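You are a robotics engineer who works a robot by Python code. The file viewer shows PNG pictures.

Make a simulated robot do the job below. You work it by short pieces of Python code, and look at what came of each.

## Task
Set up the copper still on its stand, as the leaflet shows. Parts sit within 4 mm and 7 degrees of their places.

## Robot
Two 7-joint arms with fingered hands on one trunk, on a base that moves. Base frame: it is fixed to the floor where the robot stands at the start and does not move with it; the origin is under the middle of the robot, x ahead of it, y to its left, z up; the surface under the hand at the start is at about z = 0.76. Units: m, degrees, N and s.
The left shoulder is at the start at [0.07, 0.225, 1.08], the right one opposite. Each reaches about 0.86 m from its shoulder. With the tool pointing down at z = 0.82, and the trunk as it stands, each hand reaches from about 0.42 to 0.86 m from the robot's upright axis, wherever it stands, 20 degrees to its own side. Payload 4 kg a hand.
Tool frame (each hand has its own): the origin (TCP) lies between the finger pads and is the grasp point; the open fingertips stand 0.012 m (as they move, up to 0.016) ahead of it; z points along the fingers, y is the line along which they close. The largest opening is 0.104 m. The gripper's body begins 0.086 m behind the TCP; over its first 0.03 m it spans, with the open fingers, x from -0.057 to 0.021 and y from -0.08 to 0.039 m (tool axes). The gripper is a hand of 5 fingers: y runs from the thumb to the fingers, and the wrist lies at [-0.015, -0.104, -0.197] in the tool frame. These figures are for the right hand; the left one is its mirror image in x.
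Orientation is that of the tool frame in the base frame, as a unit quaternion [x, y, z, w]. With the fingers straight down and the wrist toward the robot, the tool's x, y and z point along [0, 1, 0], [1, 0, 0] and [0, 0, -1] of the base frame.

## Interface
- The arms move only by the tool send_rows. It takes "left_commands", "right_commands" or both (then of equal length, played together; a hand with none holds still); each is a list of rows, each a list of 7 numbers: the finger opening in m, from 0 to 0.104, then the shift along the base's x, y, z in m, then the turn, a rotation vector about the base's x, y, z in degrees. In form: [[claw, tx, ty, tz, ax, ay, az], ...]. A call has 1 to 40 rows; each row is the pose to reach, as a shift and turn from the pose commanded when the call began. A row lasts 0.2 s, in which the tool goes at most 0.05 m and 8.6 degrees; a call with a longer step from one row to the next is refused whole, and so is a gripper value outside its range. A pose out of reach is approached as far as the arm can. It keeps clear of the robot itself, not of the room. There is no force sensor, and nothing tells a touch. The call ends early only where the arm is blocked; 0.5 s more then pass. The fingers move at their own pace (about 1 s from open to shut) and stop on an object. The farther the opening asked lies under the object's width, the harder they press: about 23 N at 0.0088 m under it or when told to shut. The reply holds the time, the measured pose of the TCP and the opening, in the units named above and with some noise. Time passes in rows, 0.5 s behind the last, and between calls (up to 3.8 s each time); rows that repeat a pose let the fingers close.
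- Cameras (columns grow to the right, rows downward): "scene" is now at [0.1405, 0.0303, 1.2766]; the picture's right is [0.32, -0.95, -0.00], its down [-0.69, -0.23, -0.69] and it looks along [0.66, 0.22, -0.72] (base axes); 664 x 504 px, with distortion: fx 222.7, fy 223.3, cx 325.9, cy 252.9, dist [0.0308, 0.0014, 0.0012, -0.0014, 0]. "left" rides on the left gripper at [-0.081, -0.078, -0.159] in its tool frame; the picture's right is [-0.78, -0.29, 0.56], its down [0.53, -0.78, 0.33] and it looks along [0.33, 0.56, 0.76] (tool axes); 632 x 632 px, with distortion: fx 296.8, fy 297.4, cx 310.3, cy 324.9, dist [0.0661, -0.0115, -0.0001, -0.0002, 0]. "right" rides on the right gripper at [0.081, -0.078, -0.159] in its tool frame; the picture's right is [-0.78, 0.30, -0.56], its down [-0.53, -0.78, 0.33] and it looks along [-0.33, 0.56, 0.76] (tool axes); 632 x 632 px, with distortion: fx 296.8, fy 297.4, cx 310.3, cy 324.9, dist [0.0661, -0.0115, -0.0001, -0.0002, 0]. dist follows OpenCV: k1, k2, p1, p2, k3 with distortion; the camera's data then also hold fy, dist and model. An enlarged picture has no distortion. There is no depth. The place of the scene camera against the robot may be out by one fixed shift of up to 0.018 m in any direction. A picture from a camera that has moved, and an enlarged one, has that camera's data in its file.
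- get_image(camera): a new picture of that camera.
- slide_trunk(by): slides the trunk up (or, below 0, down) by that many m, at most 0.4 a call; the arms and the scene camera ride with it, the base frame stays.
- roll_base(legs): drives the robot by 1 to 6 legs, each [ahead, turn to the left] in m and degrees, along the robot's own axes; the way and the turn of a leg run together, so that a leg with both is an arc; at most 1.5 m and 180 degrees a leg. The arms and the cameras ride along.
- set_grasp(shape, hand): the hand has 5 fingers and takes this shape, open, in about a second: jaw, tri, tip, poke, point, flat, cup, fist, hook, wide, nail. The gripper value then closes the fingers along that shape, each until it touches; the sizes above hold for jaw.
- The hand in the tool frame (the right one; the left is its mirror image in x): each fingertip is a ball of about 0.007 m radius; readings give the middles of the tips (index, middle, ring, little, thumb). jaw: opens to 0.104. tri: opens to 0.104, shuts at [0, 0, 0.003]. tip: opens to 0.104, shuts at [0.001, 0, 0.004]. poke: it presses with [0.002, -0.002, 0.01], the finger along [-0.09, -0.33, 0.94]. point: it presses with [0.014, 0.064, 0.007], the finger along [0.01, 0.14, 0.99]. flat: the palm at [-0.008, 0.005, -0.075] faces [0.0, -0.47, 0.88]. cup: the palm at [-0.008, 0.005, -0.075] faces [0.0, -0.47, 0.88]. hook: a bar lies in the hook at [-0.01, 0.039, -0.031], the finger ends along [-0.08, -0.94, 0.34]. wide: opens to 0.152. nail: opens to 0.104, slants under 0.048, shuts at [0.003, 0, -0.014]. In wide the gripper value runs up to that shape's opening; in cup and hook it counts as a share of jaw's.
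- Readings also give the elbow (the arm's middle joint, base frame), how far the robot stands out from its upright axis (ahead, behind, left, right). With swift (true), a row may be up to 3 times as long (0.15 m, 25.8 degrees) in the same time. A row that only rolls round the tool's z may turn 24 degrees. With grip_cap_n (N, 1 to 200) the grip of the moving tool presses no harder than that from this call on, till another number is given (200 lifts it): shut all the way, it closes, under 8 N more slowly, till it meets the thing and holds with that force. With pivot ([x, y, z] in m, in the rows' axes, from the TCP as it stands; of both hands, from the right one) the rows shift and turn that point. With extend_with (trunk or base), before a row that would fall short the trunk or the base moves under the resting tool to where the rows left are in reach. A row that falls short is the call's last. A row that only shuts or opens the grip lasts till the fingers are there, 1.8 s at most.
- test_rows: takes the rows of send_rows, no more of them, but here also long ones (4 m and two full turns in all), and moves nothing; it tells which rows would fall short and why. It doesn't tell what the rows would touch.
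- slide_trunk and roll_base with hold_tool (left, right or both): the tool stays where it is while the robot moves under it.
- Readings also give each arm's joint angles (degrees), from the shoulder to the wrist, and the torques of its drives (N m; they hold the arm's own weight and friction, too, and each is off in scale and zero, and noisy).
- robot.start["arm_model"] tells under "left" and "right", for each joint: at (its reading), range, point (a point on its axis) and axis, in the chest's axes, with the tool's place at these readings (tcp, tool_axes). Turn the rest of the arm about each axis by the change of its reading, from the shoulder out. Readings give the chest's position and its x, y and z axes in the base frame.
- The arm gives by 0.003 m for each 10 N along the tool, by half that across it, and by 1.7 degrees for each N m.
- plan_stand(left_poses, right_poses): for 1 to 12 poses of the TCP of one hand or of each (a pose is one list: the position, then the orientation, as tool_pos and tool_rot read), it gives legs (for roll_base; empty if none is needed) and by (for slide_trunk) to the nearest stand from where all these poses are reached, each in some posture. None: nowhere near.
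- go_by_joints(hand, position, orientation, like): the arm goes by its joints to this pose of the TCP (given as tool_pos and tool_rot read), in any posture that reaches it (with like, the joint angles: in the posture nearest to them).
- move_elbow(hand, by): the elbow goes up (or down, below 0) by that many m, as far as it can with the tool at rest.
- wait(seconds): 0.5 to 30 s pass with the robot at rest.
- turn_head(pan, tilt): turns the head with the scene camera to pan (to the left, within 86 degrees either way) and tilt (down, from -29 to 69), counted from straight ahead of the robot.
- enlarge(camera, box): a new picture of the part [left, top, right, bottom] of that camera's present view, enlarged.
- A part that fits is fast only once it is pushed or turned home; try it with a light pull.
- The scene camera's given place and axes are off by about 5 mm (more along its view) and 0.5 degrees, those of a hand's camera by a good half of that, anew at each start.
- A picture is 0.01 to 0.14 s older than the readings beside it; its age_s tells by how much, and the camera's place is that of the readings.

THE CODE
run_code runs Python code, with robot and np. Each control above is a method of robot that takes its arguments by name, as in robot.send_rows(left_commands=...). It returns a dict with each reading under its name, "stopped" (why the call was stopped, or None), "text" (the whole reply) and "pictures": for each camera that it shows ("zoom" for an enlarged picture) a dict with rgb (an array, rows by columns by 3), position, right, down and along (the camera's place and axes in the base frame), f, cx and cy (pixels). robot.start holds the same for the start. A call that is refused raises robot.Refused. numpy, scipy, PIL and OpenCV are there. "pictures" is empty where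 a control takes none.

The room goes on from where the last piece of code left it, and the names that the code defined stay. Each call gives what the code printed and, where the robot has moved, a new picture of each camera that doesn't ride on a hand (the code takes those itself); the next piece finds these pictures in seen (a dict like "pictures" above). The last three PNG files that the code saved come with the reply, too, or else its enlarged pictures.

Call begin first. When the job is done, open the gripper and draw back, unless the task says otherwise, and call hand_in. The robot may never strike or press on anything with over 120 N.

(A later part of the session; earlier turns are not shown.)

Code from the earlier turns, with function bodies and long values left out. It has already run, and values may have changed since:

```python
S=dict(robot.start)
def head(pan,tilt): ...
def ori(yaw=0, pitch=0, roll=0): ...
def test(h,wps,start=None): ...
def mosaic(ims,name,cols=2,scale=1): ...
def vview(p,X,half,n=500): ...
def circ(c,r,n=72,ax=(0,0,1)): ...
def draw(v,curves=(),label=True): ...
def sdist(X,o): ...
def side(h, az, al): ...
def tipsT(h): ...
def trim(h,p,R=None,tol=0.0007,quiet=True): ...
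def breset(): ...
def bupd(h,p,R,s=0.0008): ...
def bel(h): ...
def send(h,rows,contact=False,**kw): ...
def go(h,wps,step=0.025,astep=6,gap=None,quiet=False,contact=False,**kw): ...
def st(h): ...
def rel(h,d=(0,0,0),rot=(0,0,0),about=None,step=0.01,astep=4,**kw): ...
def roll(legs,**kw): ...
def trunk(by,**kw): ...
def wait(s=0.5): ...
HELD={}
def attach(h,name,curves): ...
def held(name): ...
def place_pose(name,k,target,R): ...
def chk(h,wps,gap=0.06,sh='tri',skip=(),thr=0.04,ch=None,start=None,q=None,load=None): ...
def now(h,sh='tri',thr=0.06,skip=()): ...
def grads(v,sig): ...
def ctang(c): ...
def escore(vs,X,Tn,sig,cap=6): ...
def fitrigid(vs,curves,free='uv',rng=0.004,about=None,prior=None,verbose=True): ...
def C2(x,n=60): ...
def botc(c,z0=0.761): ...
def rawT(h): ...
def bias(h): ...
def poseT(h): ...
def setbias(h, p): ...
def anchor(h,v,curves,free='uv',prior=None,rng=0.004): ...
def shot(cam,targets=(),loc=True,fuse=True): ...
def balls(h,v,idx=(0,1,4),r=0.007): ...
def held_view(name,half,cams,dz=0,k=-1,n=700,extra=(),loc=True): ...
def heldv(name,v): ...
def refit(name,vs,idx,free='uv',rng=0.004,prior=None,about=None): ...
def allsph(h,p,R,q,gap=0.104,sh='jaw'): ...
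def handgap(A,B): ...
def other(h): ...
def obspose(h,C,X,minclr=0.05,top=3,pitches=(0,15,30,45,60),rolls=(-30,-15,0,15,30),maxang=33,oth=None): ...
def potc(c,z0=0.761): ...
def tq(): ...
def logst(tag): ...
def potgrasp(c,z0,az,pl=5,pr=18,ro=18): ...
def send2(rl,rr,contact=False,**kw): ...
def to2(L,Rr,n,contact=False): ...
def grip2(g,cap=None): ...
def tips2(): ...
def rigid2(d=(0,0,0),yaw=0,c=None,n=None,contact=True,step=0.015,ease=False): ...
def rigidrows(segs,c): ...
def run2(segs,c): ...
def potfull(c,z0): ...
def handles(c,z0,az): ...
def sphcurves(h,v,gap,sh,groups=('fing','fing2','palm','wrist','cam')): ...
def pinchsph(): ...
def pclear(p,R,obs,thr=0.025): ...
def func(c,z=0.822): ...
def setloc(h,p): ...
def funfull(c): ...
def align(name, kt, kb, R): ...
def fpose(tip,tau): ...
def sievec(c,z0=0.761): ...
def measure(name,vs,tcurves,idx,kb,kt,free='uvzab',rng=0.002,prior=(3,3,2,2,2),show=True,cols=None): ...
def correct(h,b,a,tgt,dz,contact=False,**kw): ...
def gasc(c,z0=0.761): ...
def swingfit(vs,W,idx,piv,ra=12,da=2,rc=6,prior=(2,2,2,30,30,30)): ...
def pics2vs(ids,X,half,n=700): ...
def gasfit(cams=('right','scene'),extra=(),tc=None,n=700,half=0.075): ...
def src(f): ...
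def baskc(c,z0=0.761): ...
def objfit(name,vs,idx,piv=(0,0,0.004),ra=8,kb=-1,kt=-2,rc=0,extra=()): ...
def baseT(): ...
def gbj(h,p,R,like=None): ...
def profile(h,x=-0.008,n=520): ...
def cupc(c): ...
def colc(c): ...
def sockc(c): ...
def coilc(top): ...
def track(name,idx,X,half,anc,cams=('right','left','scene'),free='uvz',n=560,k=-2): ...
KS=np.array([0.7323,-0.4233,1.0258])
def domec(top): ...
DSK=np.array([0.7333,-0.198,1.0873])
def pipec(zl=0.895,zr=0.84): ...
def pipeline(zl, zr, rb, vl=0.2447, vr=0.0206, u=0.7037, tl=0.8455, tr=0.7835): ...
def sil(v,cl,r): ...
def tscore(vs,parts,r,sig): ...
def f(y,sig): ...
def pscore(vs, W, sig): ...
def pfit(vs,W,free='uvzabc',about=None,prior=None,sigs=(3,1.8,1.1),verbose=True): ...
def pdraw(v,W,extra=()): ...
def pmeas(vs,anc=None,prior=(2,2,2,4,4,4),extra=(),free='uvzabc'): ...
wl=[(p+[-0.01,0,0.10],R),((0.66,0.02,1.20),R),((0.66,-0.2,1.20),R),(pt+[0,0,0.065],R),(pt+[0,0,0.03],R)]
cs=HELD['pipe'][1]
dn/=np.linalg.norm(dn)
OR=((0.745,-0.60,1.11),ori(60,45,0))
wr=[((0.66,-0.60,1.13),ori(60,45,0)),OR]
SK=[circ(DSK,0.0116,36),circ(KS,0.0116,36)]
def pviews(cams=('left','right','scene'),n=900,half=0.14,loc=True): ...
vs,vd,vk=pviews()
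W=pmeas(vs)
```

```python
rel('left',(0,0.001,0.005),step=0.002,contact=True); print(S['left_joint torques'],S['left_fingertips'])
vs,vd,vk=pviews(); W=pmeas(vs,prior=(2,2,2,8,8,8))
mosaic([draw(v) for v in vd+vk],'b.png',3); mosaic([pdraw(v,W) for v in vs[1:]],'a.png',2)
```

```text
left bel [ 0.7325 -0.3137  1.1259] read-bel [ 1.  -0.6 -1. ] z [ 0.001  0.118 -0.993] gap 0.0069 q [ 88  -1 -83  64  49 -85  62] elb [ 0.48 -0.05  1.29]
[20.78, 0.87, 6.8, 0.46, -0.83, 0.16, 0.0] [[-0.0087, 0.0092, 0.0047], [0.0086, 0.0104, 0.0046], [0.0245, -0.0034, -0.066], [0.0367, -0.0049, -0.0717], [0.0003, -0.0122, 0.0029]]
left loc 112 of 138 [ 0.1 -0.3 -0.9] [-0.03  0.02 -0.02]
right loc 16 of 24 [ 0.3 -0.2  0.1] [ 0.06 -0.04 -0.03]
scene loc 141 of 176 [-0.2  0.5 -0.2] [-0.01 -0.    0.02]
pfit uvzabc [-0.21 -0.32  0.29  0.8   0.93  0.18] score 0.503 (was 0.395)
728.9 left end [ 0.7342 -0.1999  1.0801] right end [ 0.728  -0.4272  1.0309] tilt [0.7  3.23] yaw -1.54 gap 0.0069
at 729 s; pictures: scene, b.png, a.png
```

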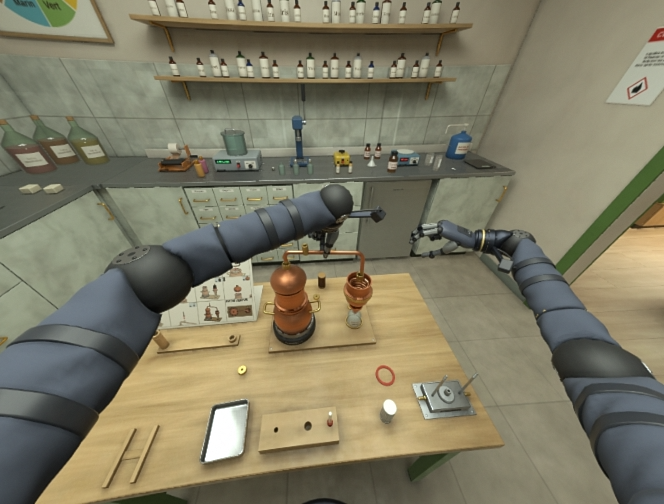

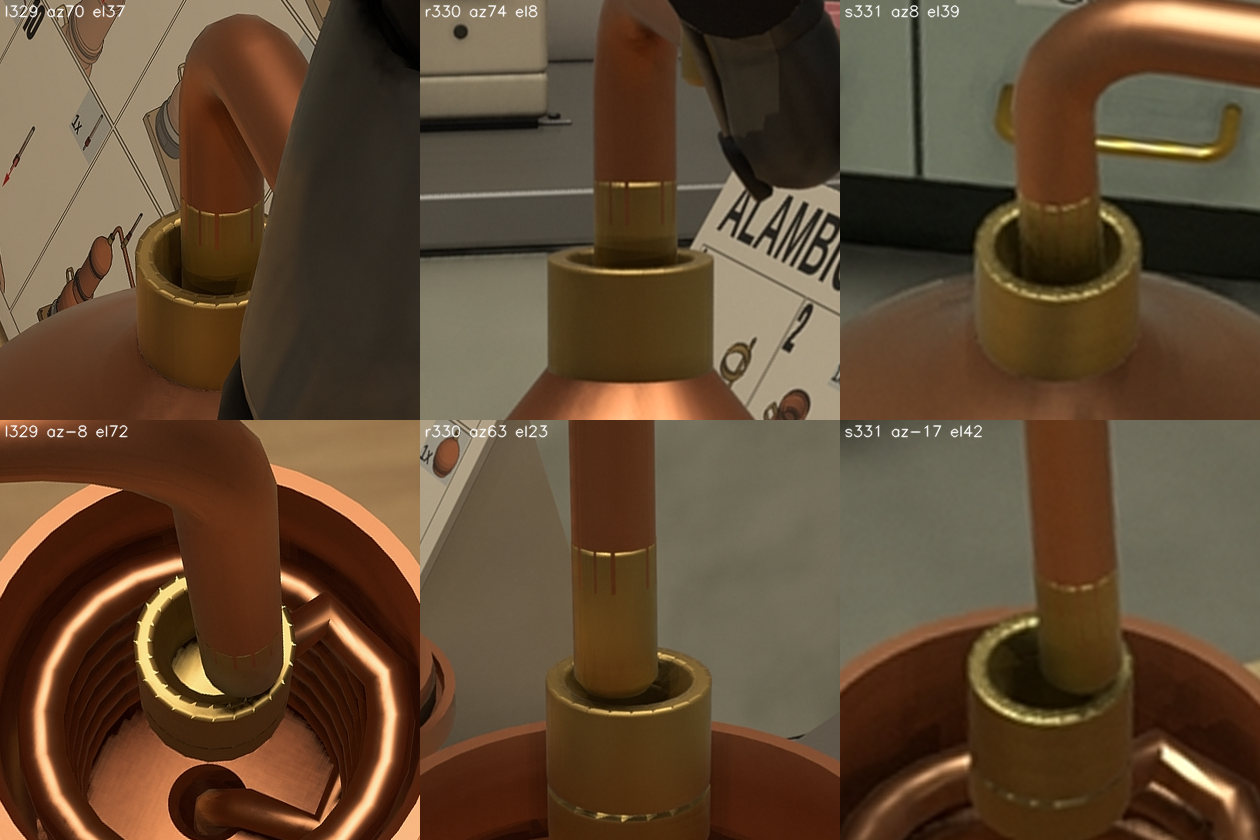

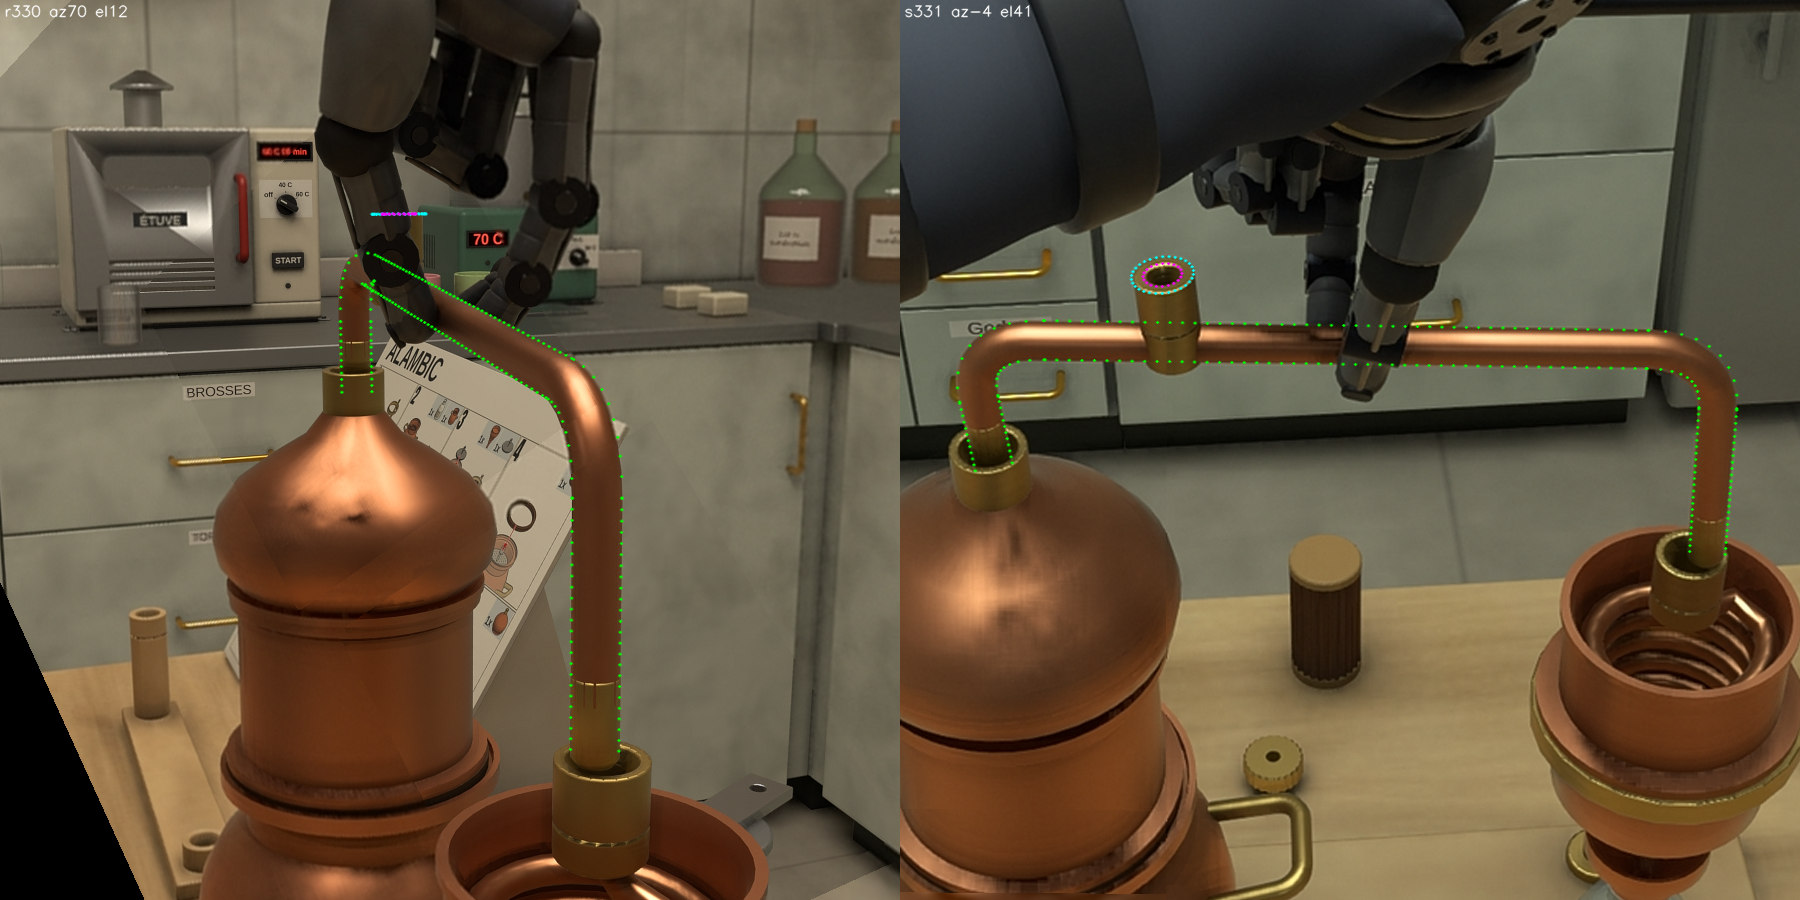

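```python
def pmove(dl,dr):
    # wanted shifts of left tip and right tip -> rigid move of the hand (pitch about u, yaw about z)
    W=held('pipe'); A,D=W[0][0],W[4][-1]; dl,dr=np.array(dl,float),np.array(dr,float); s=A-D; s2=s+dl-dr
    r=np.cross(s,s2)/(np.linalg.norm(s)*np.linalg.norm(s2)); r[1]=0
    r[2]=-(dl[0]-dr[0])/s[1]; r[0]=(dl[2]-dr[2])/s[1]
    print('rot',np.degrees(r).round(2),'left tip moves',((dr+np.cross(r,s))*1000).round(1))
    rel('left',dr,np.degrees(r),about=D,step=0.0015,astep=0.5,contact=True,quiet=True)
pmove((0,0,0.0079),(0.0034,0.0031,0.0003))
vs,vd,vk=pviews(); W=pmeas(vs,prior=(2,2,2,8,8,8))
mosaic([draw(v) for v in vd+vk],'b.png',3)
```

```text
rot [1.92 0.   0.86] left tip moves [0.  1.5 7.9]
left loc 100 of 133 [0.1 0.1 0.2] [-0.05  0.01 -0.04]
right loc 16 of 26 [-0.1  0.  -0.1] [ 0.09 -0.03 -0.02]
scene loc 151 of 181 [ 0.1  0.8 -0.4] [0.   0.   0.03]
pfit uvzabc [ 0.24 -0.07 -0.71  0.69 -0.02  0.54] score 0.461 (was 0.369)
731.3 left end [ 0.7342 -0.1982  1.0888] right end [ 0.7321 -0.4235  1.0308] tilt [0.6  1.02] yaw -0.54 gap 0.007
at 731 s; pictures: scene, b.png
```

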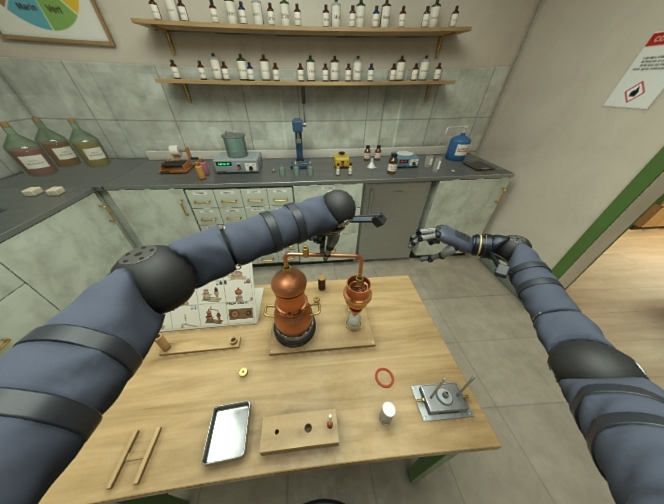

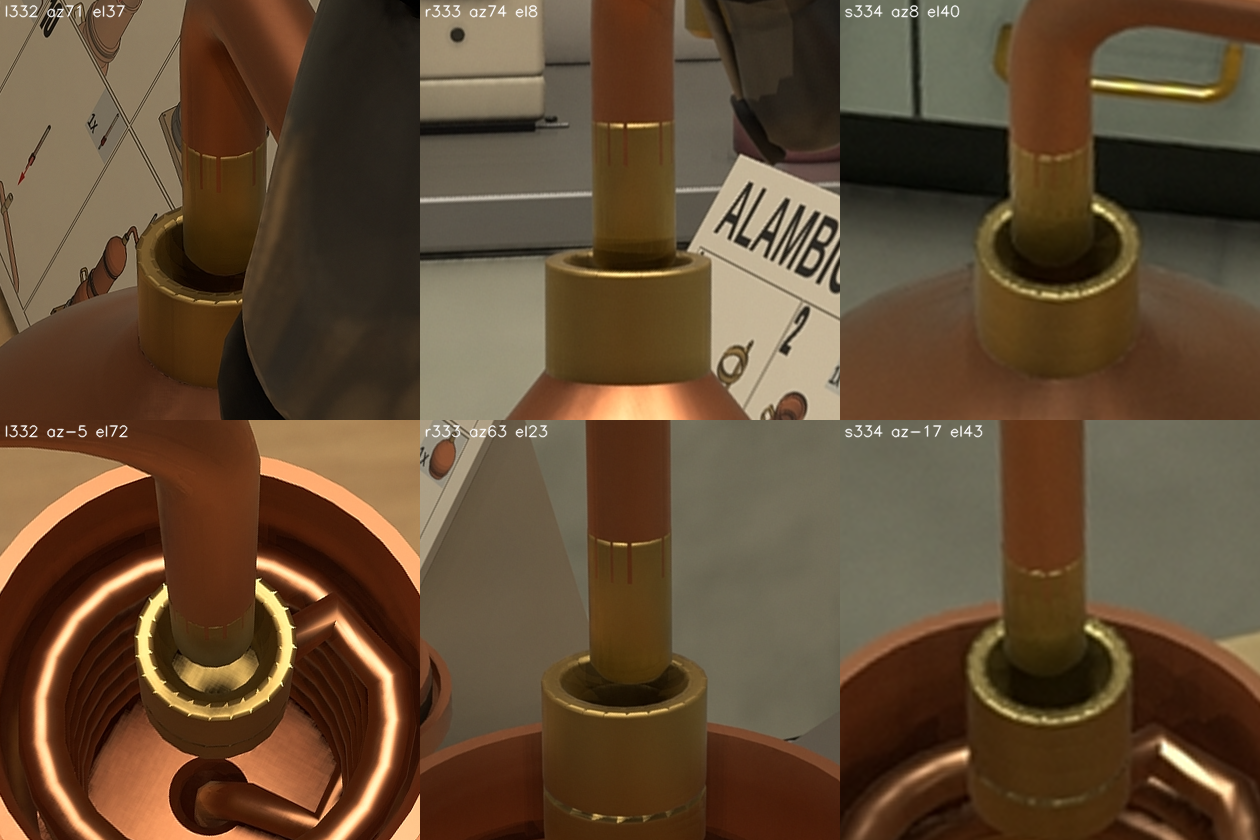

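```python
rel('left',(-0.001,-0.0003,0),step=0.001,contact=True,quiet=True); wait(0.5)
def pz(half=0.022,n=600,dz=0.003):
    ps=[shot(c,[(DSK+[0,0,0.005],0.035),(KS+[0,0,0.005],0.035)],False) for c in ('left','right','scene')]; ims=[]
    for X in (DSK,KS):
        for p in ps:
            v=vview(p,X+[0,0,dz],half,n); im=draw(v); im=np.ascontiguousarray((255*(im/255.)**0.7).astype(np.uint8)); ims.append(im)
    mosaic(ims,'b.png',3); print(S['clock'],S['left_joint torques'])
pz()
```

```text
732.3 [19.89, 0.47, 6.5, 0.33, -0.81, 0.1, 0.05]
at 732 s; pictures: scene, b.png
```

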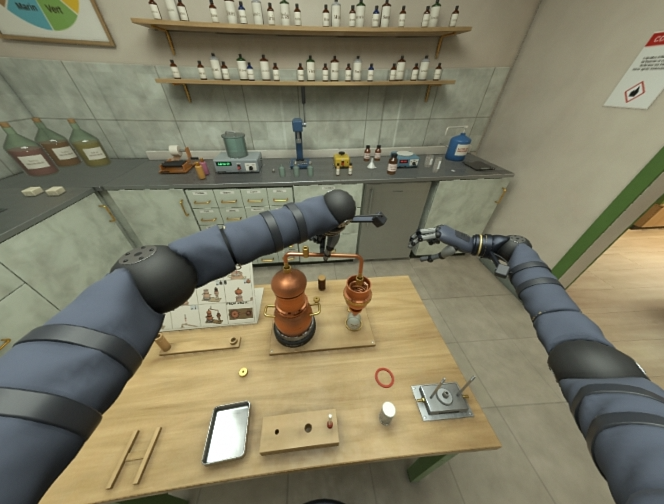

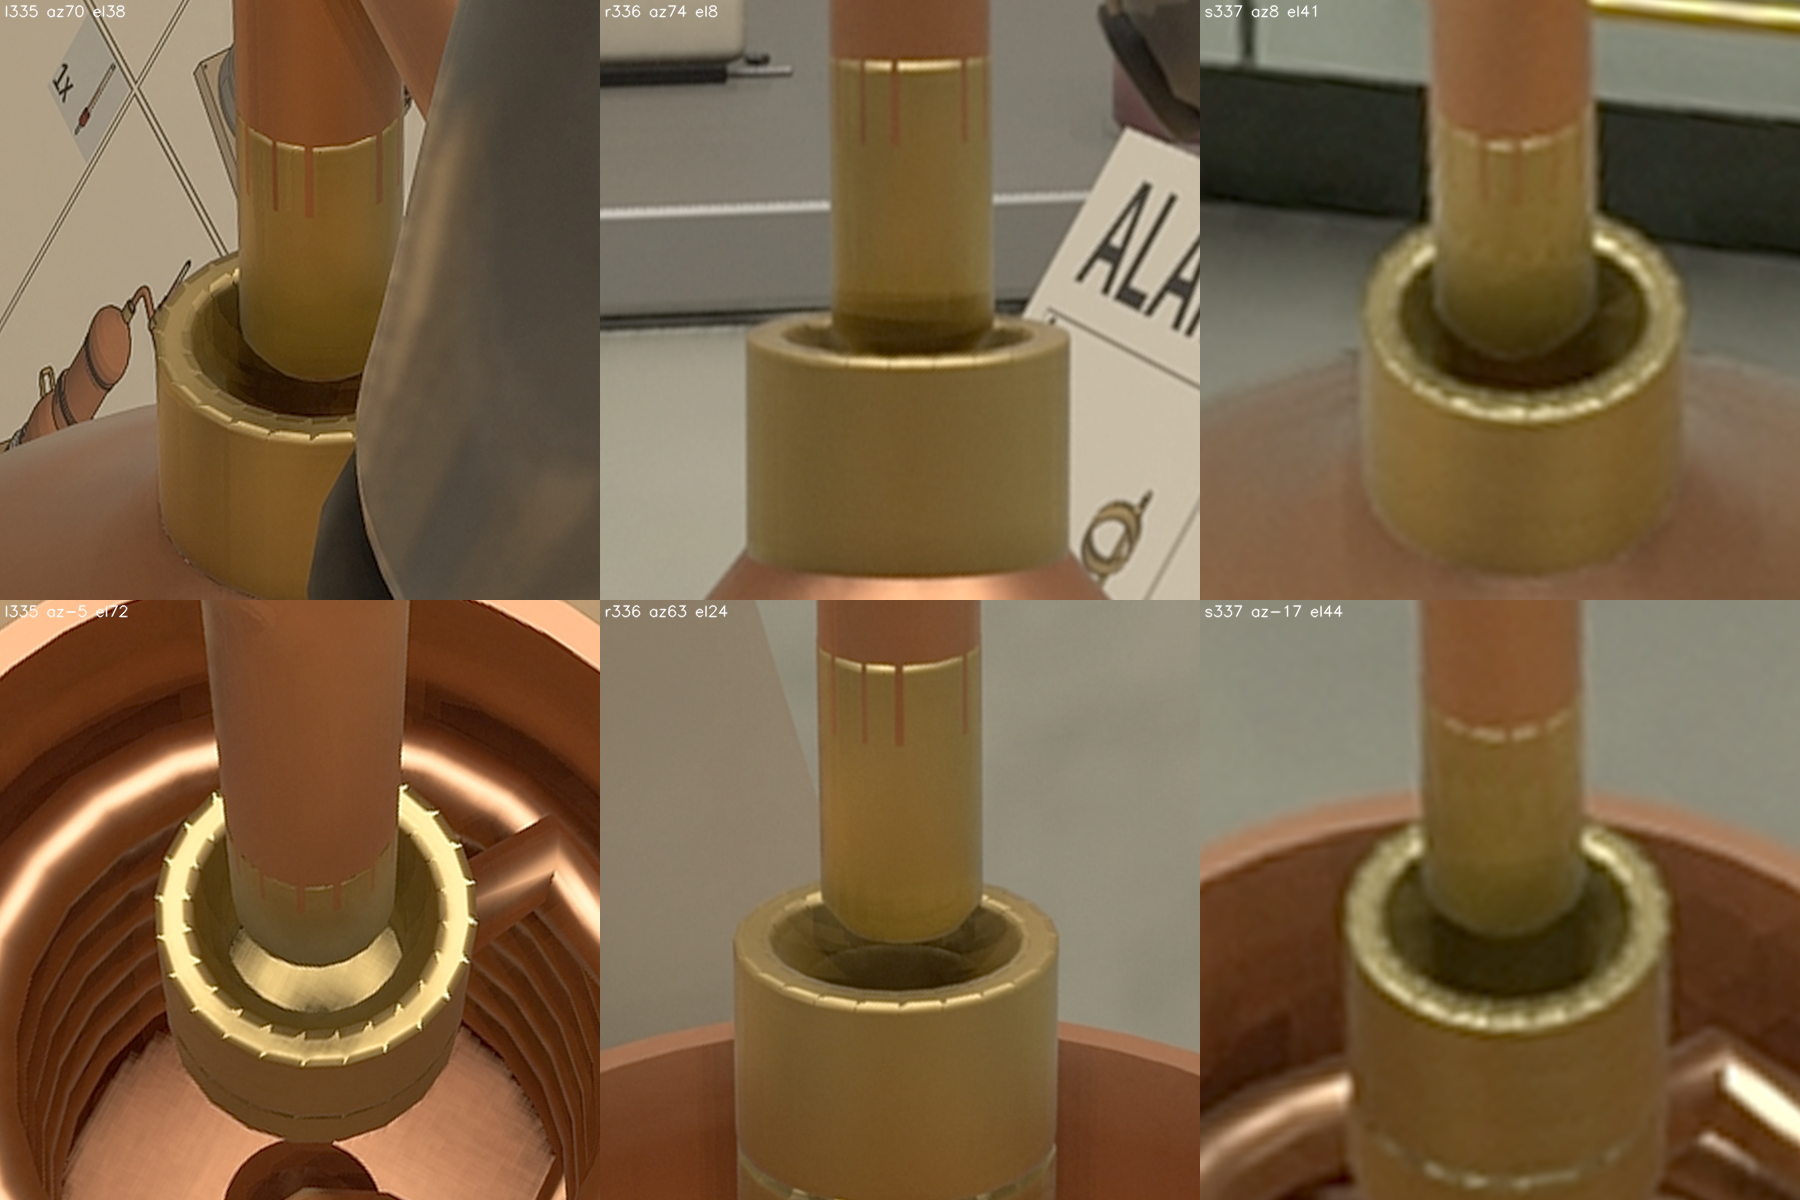

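```python
pmove((-0.00055,0,-0.002),(-0.0005,-0.00015,-0.004)); wait(0.5); pz()
```

```text
rot [0.51 0.   0.01] left tip moves [-0.6 -0.7 -2. ]
733.8 [20.35, -0.06, 6.86, 0.02, -0.81, 0.15, 0.05]
at 734 s; pictures: scene, b.png
```

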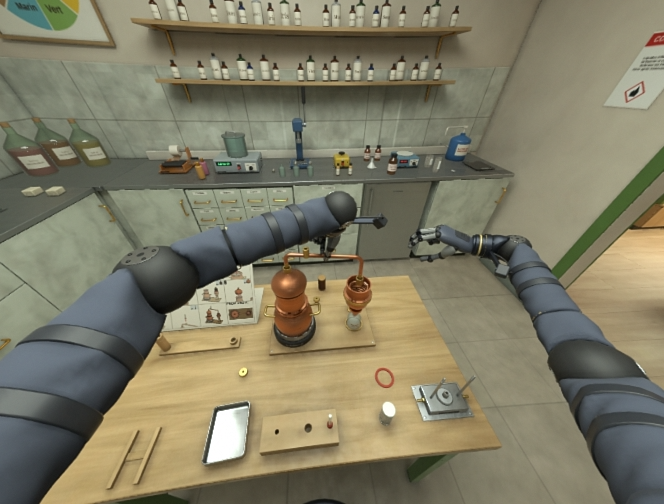

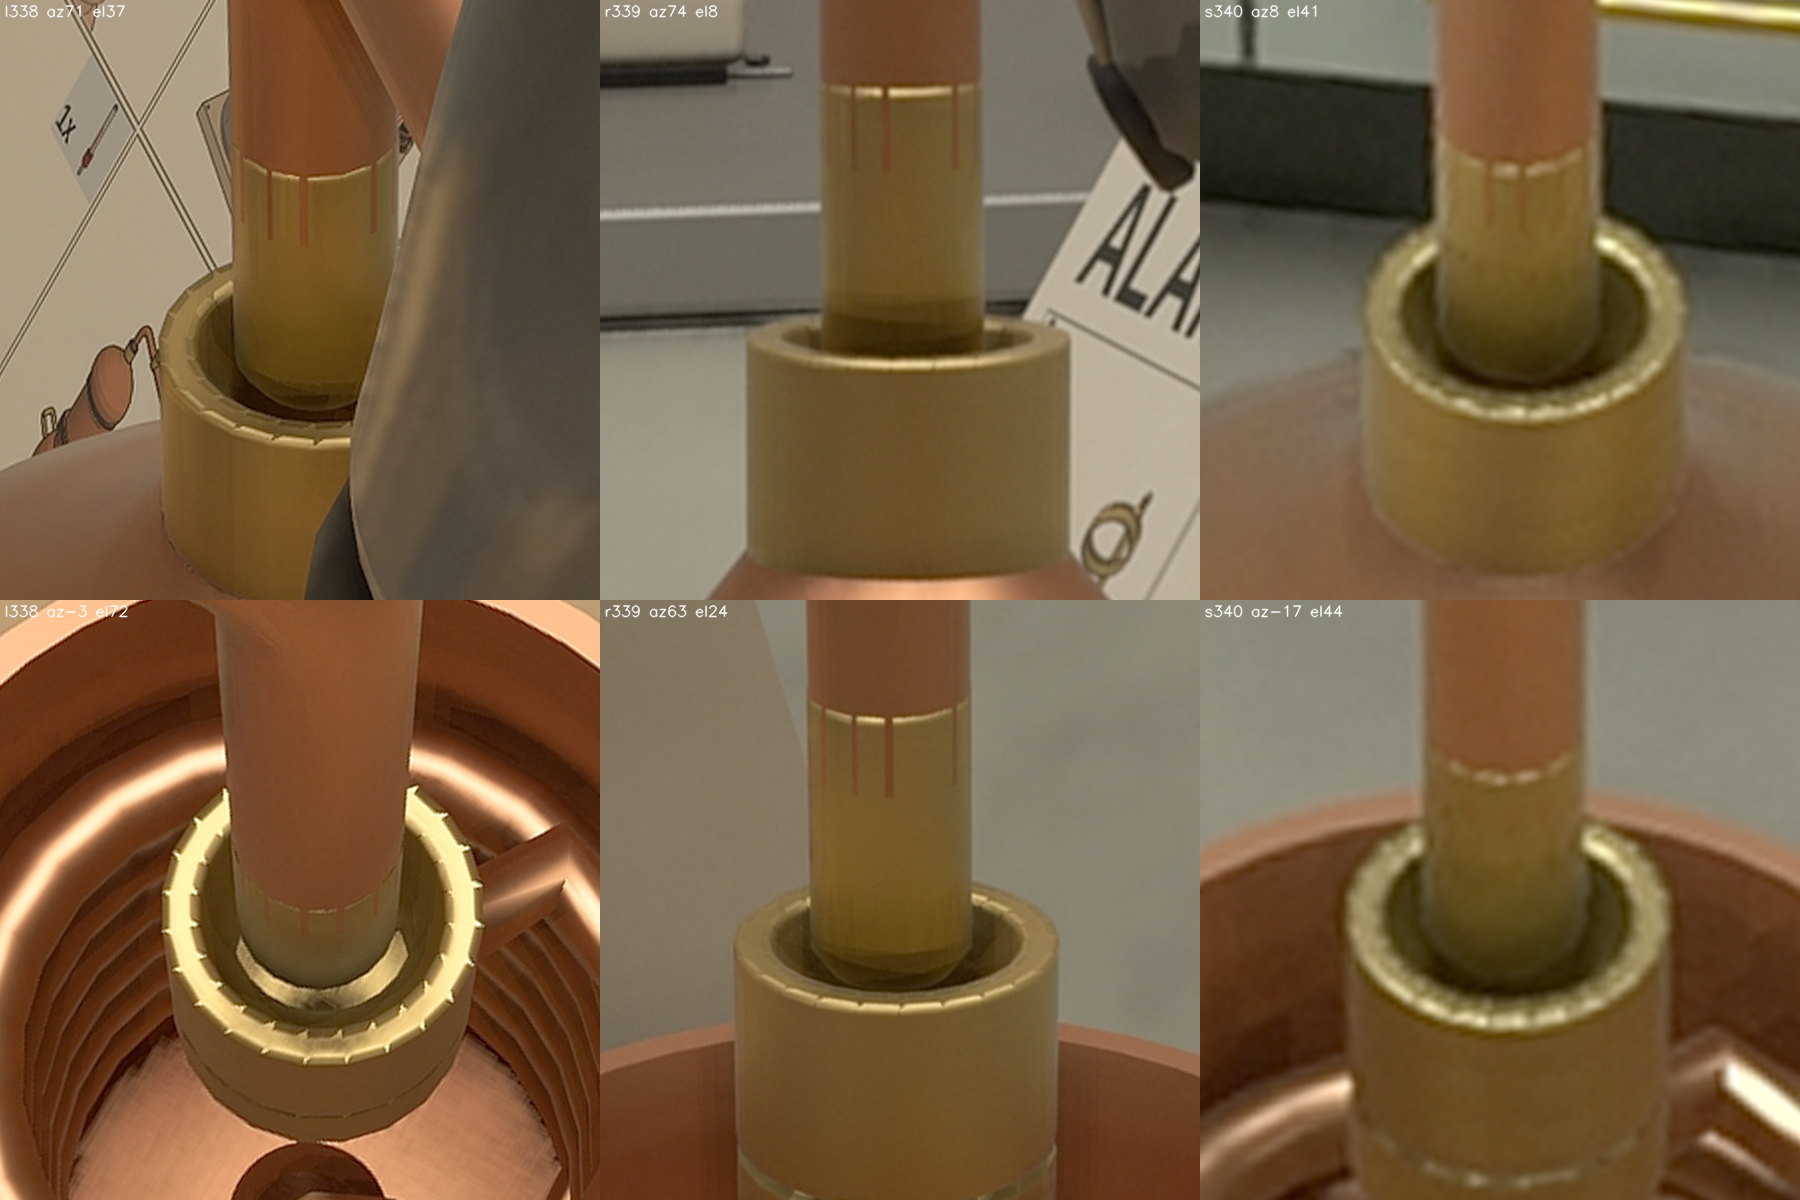

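```python
pmove((0.0002,0,-0.003),(0.0002,-0.0001,-0.004)); wait(0.5); pz()
```

```text
rot [ 0.25  0.   -0.  ] left tip moves [ 0.2 -0.4 -3. ]
735.3 [20.07, 0.29, 6.62, 0.02, -0.85, 0.21, 0.03]
at 735 s; pictures: scene, b.png
```

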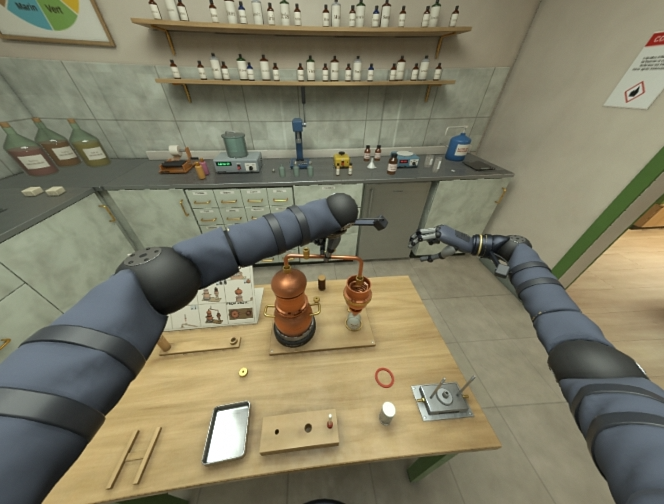

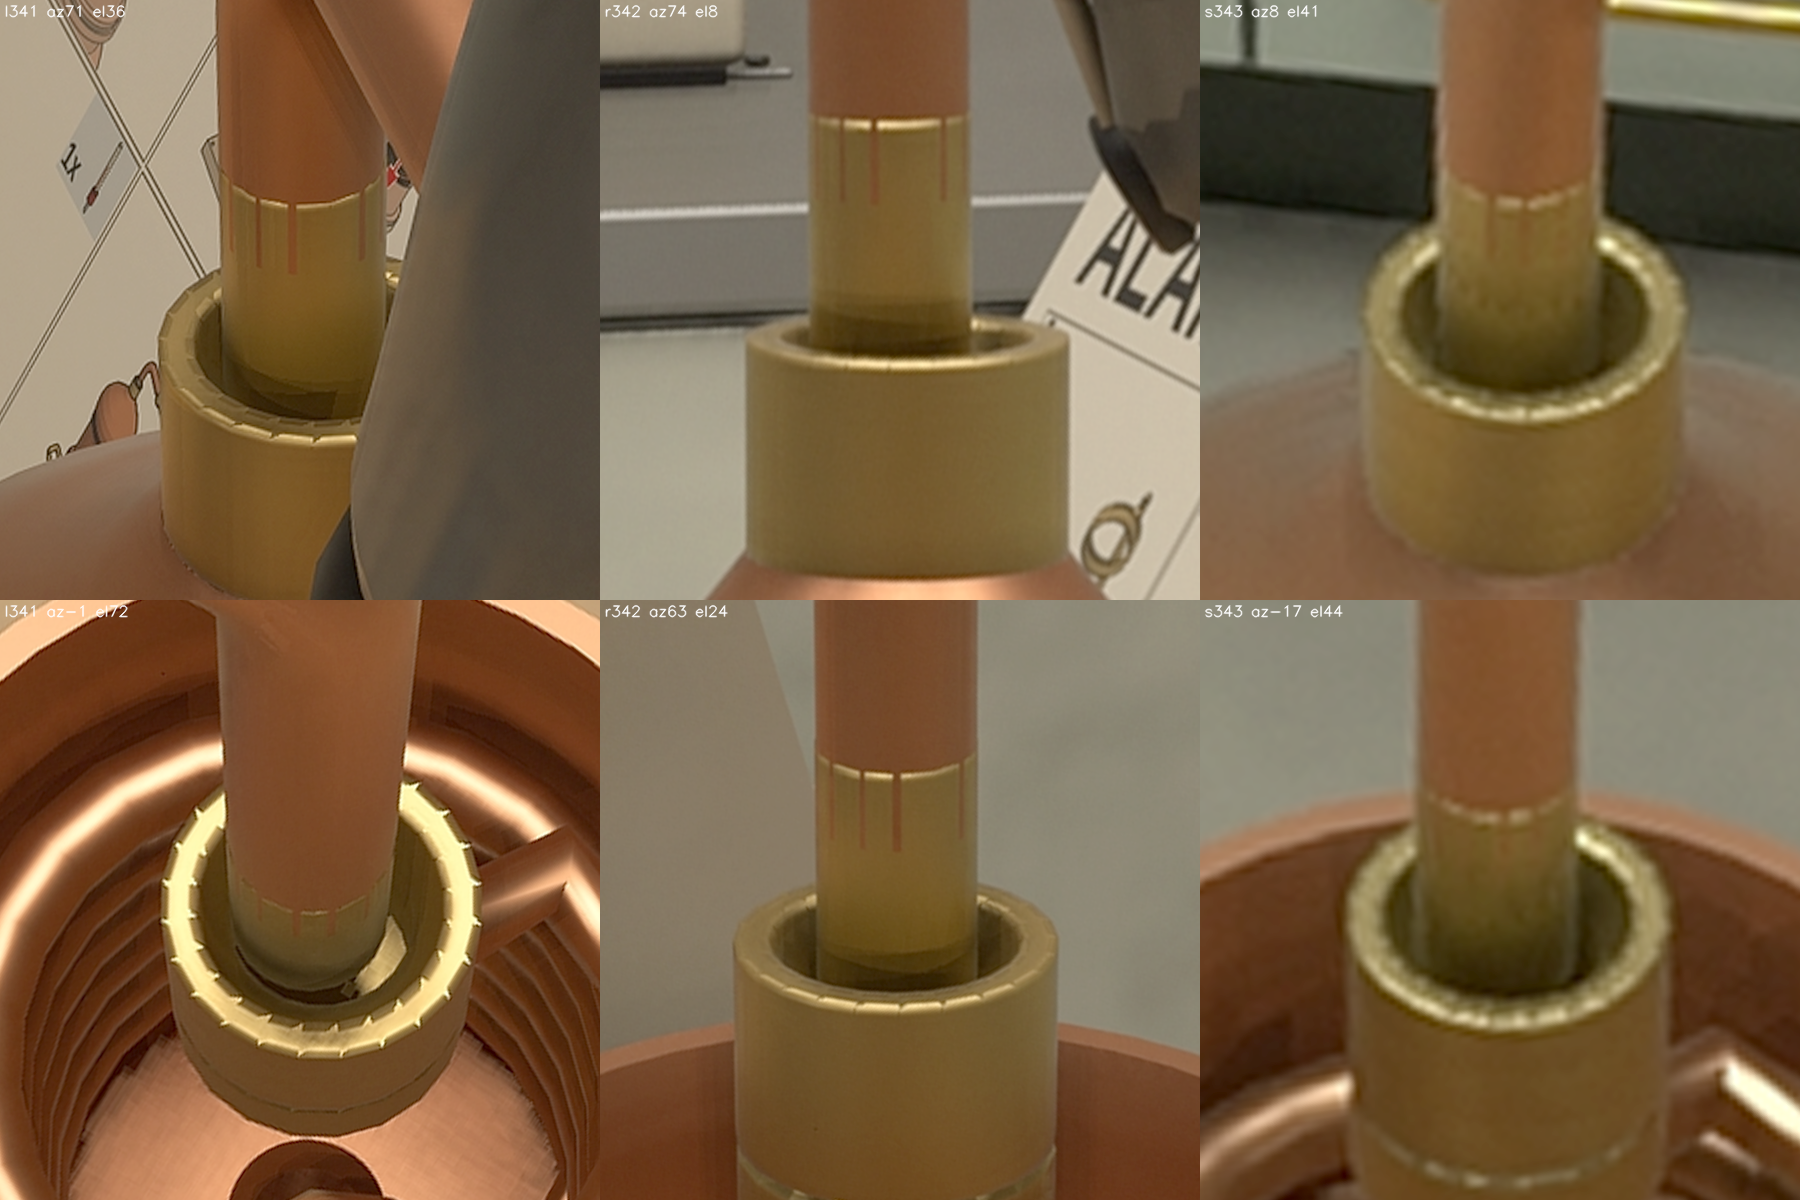

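```python
pmove((0.0008,0,-0.005),(-0.0001,-0.0005,-0.005)); wait(0.5); pz()
```

```text
rot [ 0.    0.   -0.23] left tip moves [ 0.8 -0.5 -5. ]
736.9 [19.9, 0.06, 6.46, -0.45, -0.86, 0.16, 0.05]
at 737 s; pictures: scene, b.png
```

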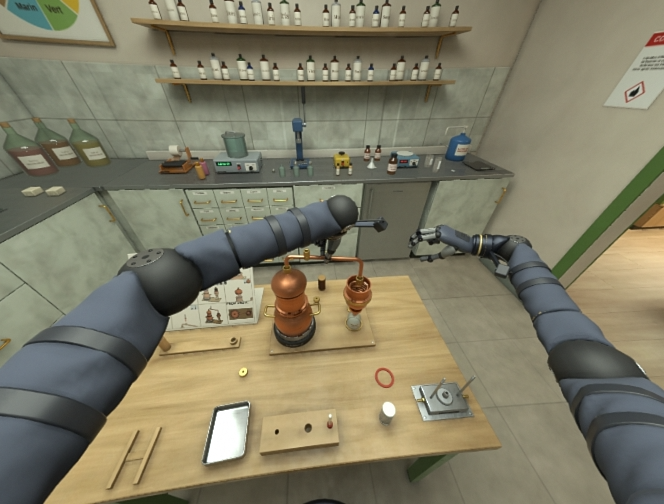

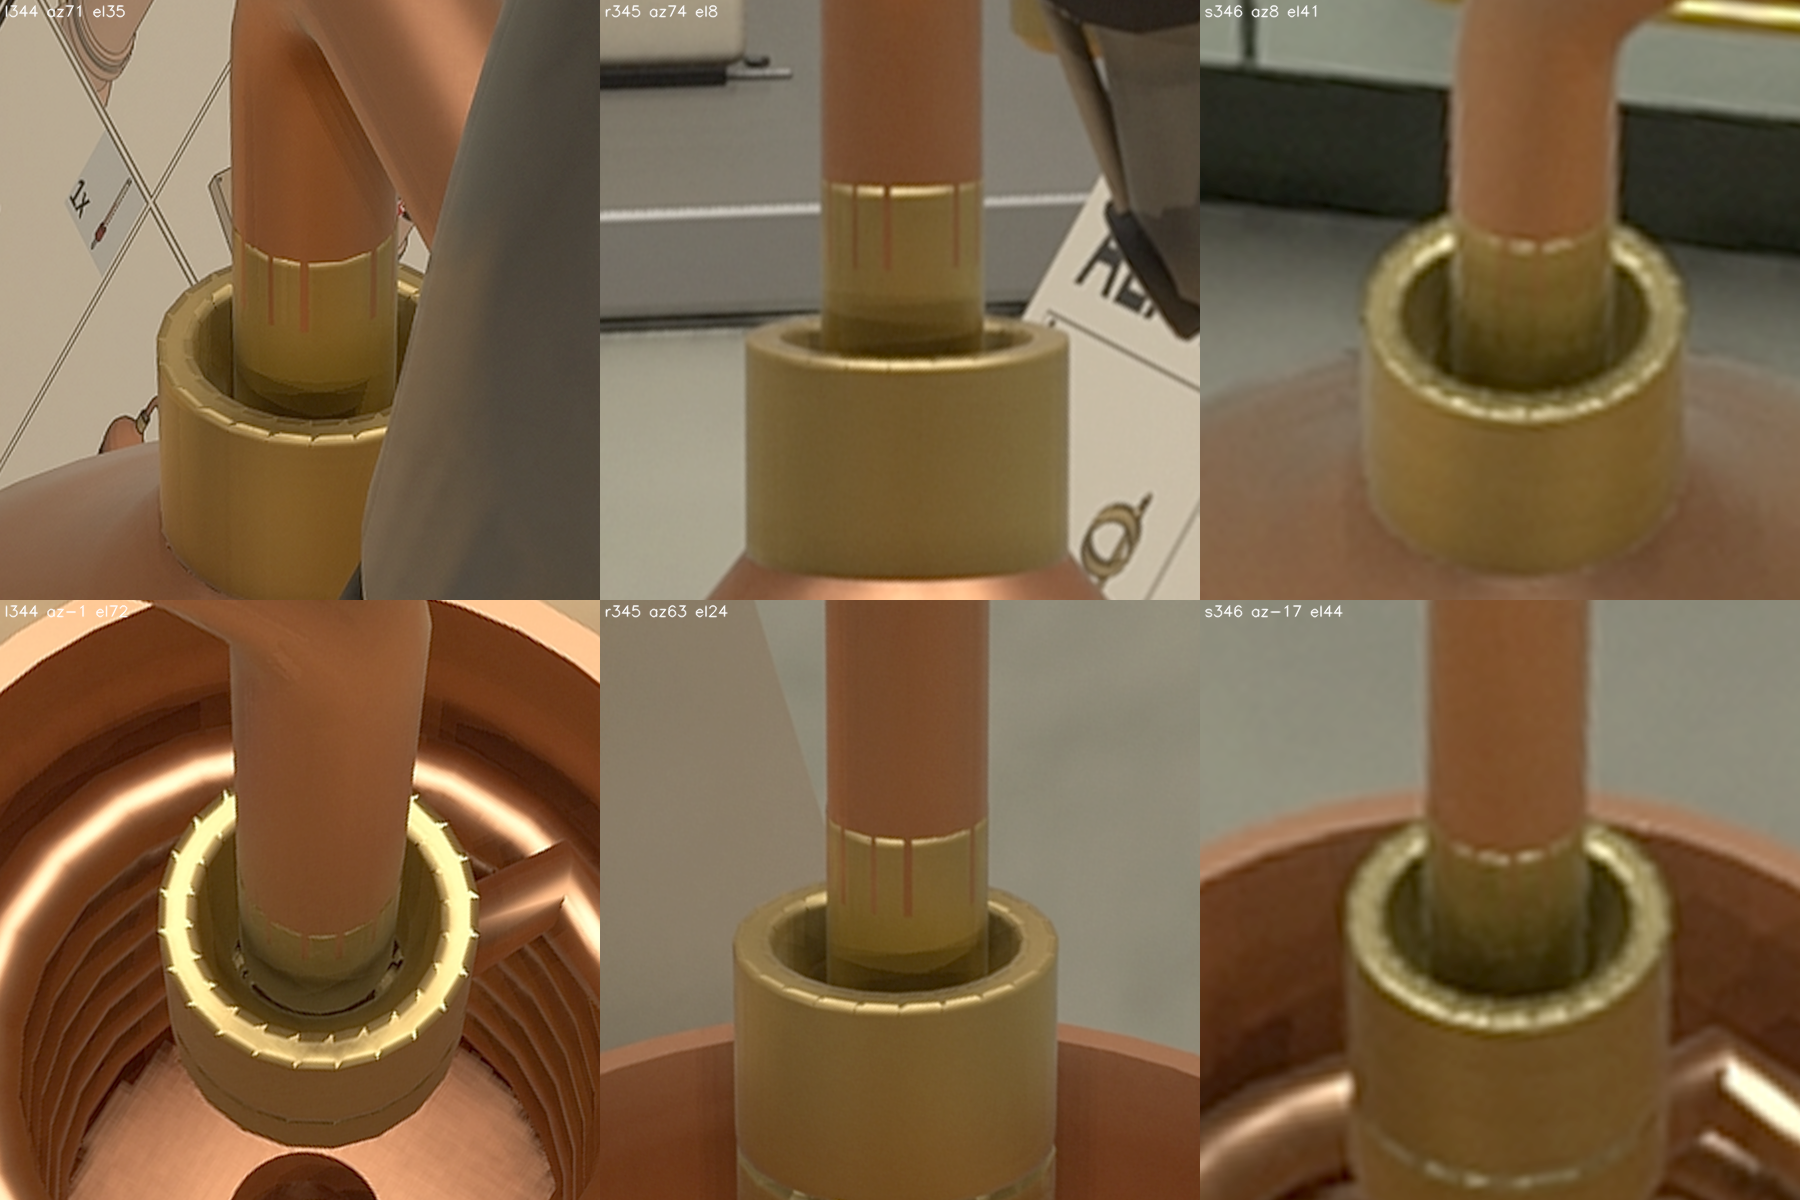

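```python
pmove((0.0002,0,-0.004),(-0.0004,0.0003,-0.004)); wait(0.5); pz()
```

```text
rot [ 0.    0.   -0.15] left tip moves [ 0.2  0.3 -4. ]
738.4 [19.58, 0.12, 6.65, 0.23, -0.76, 0.15, 0.0]
at 738 s; pictures: scene, b.png
```

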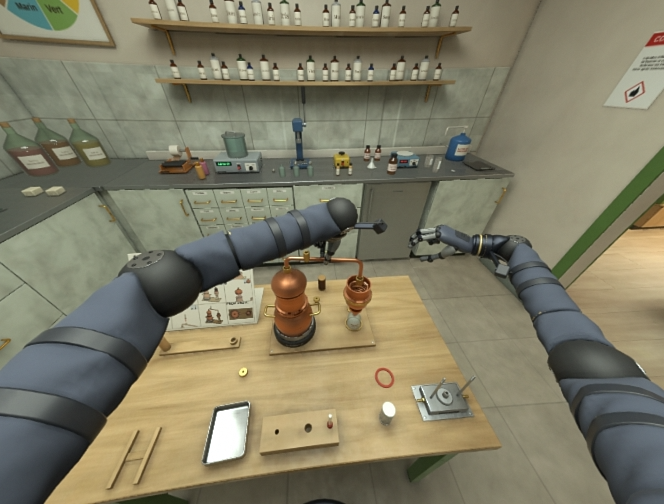

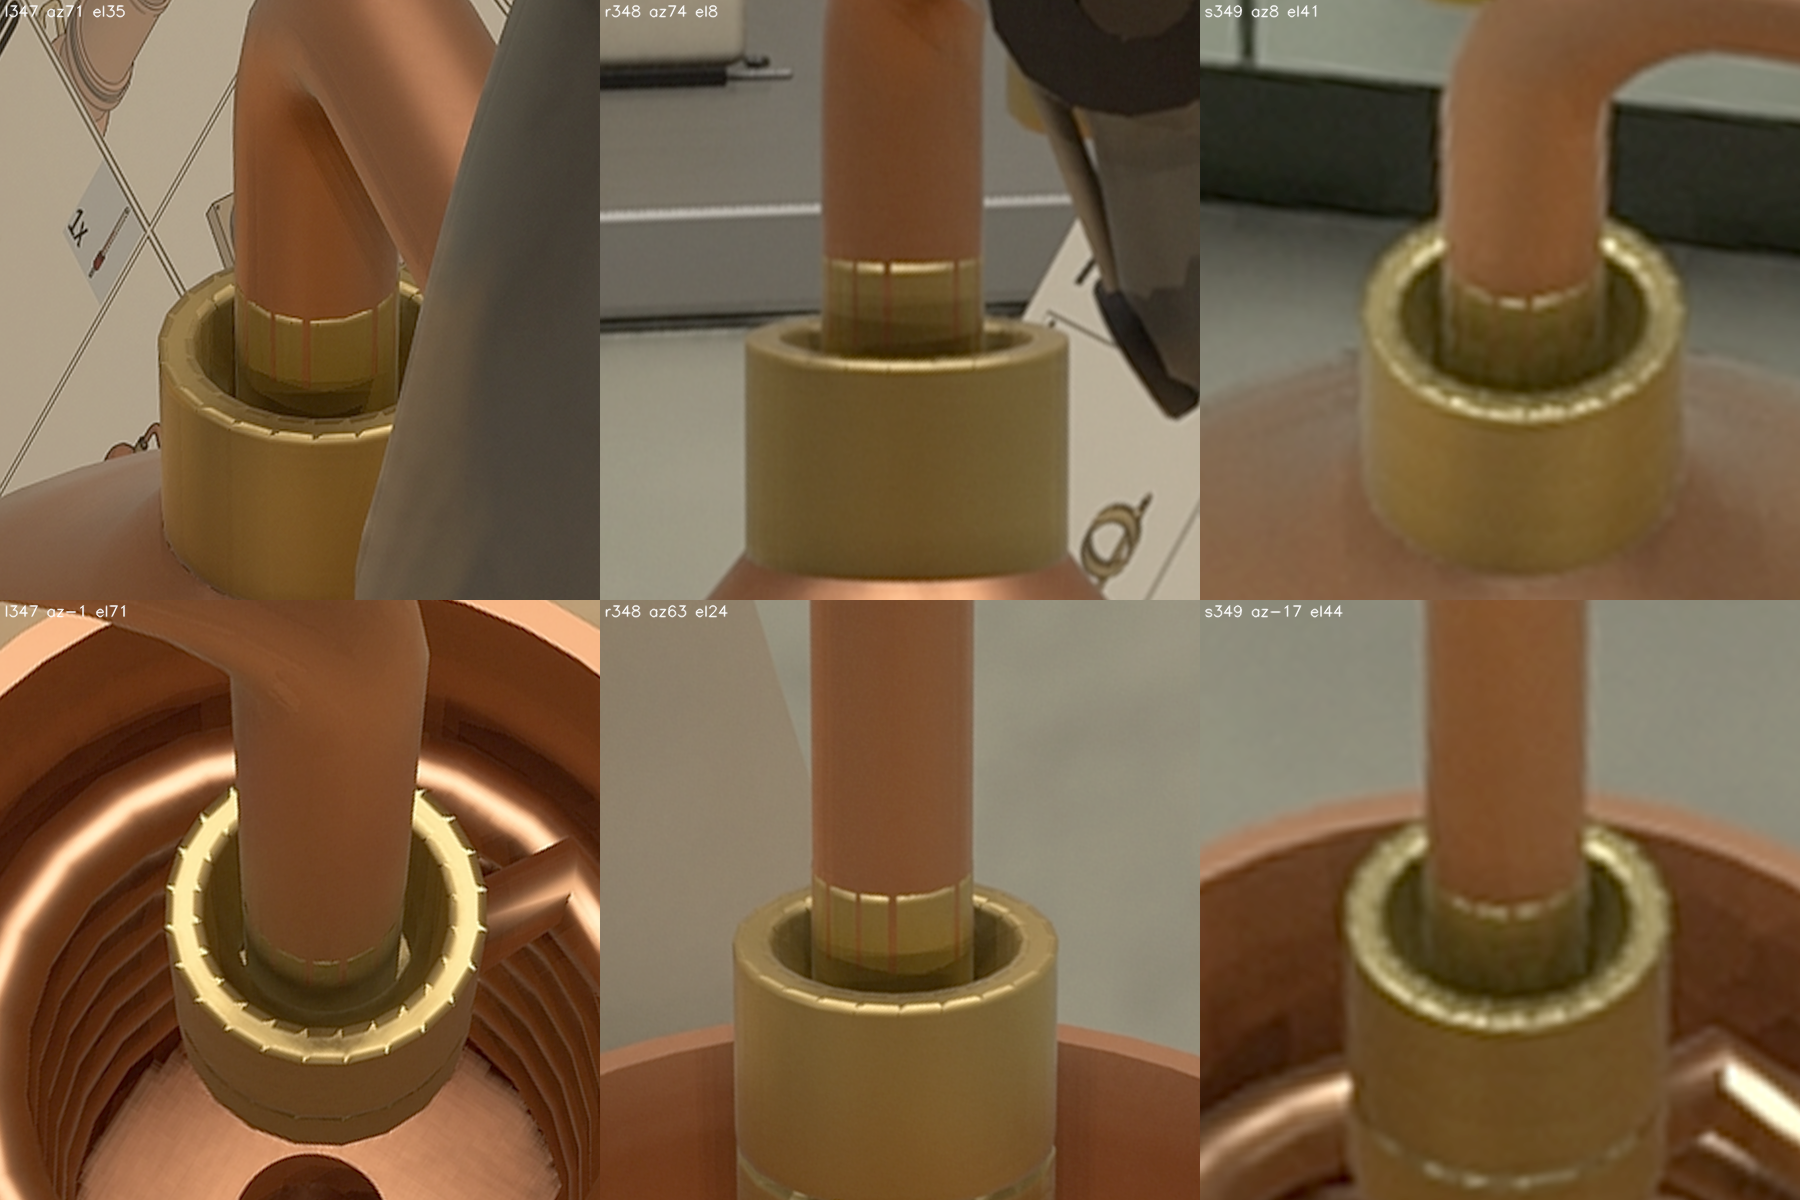

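```python
rel('left',(0,0,-0.0015),step=0.0015,contact=True,quiet=True); wait(0.5); pz()
```

```text
740.2 [18.14, -0.47, 5.59, -0.02, -0.53, 0.1, 0.04]
at 740 s; pictures: scene, b.png
```

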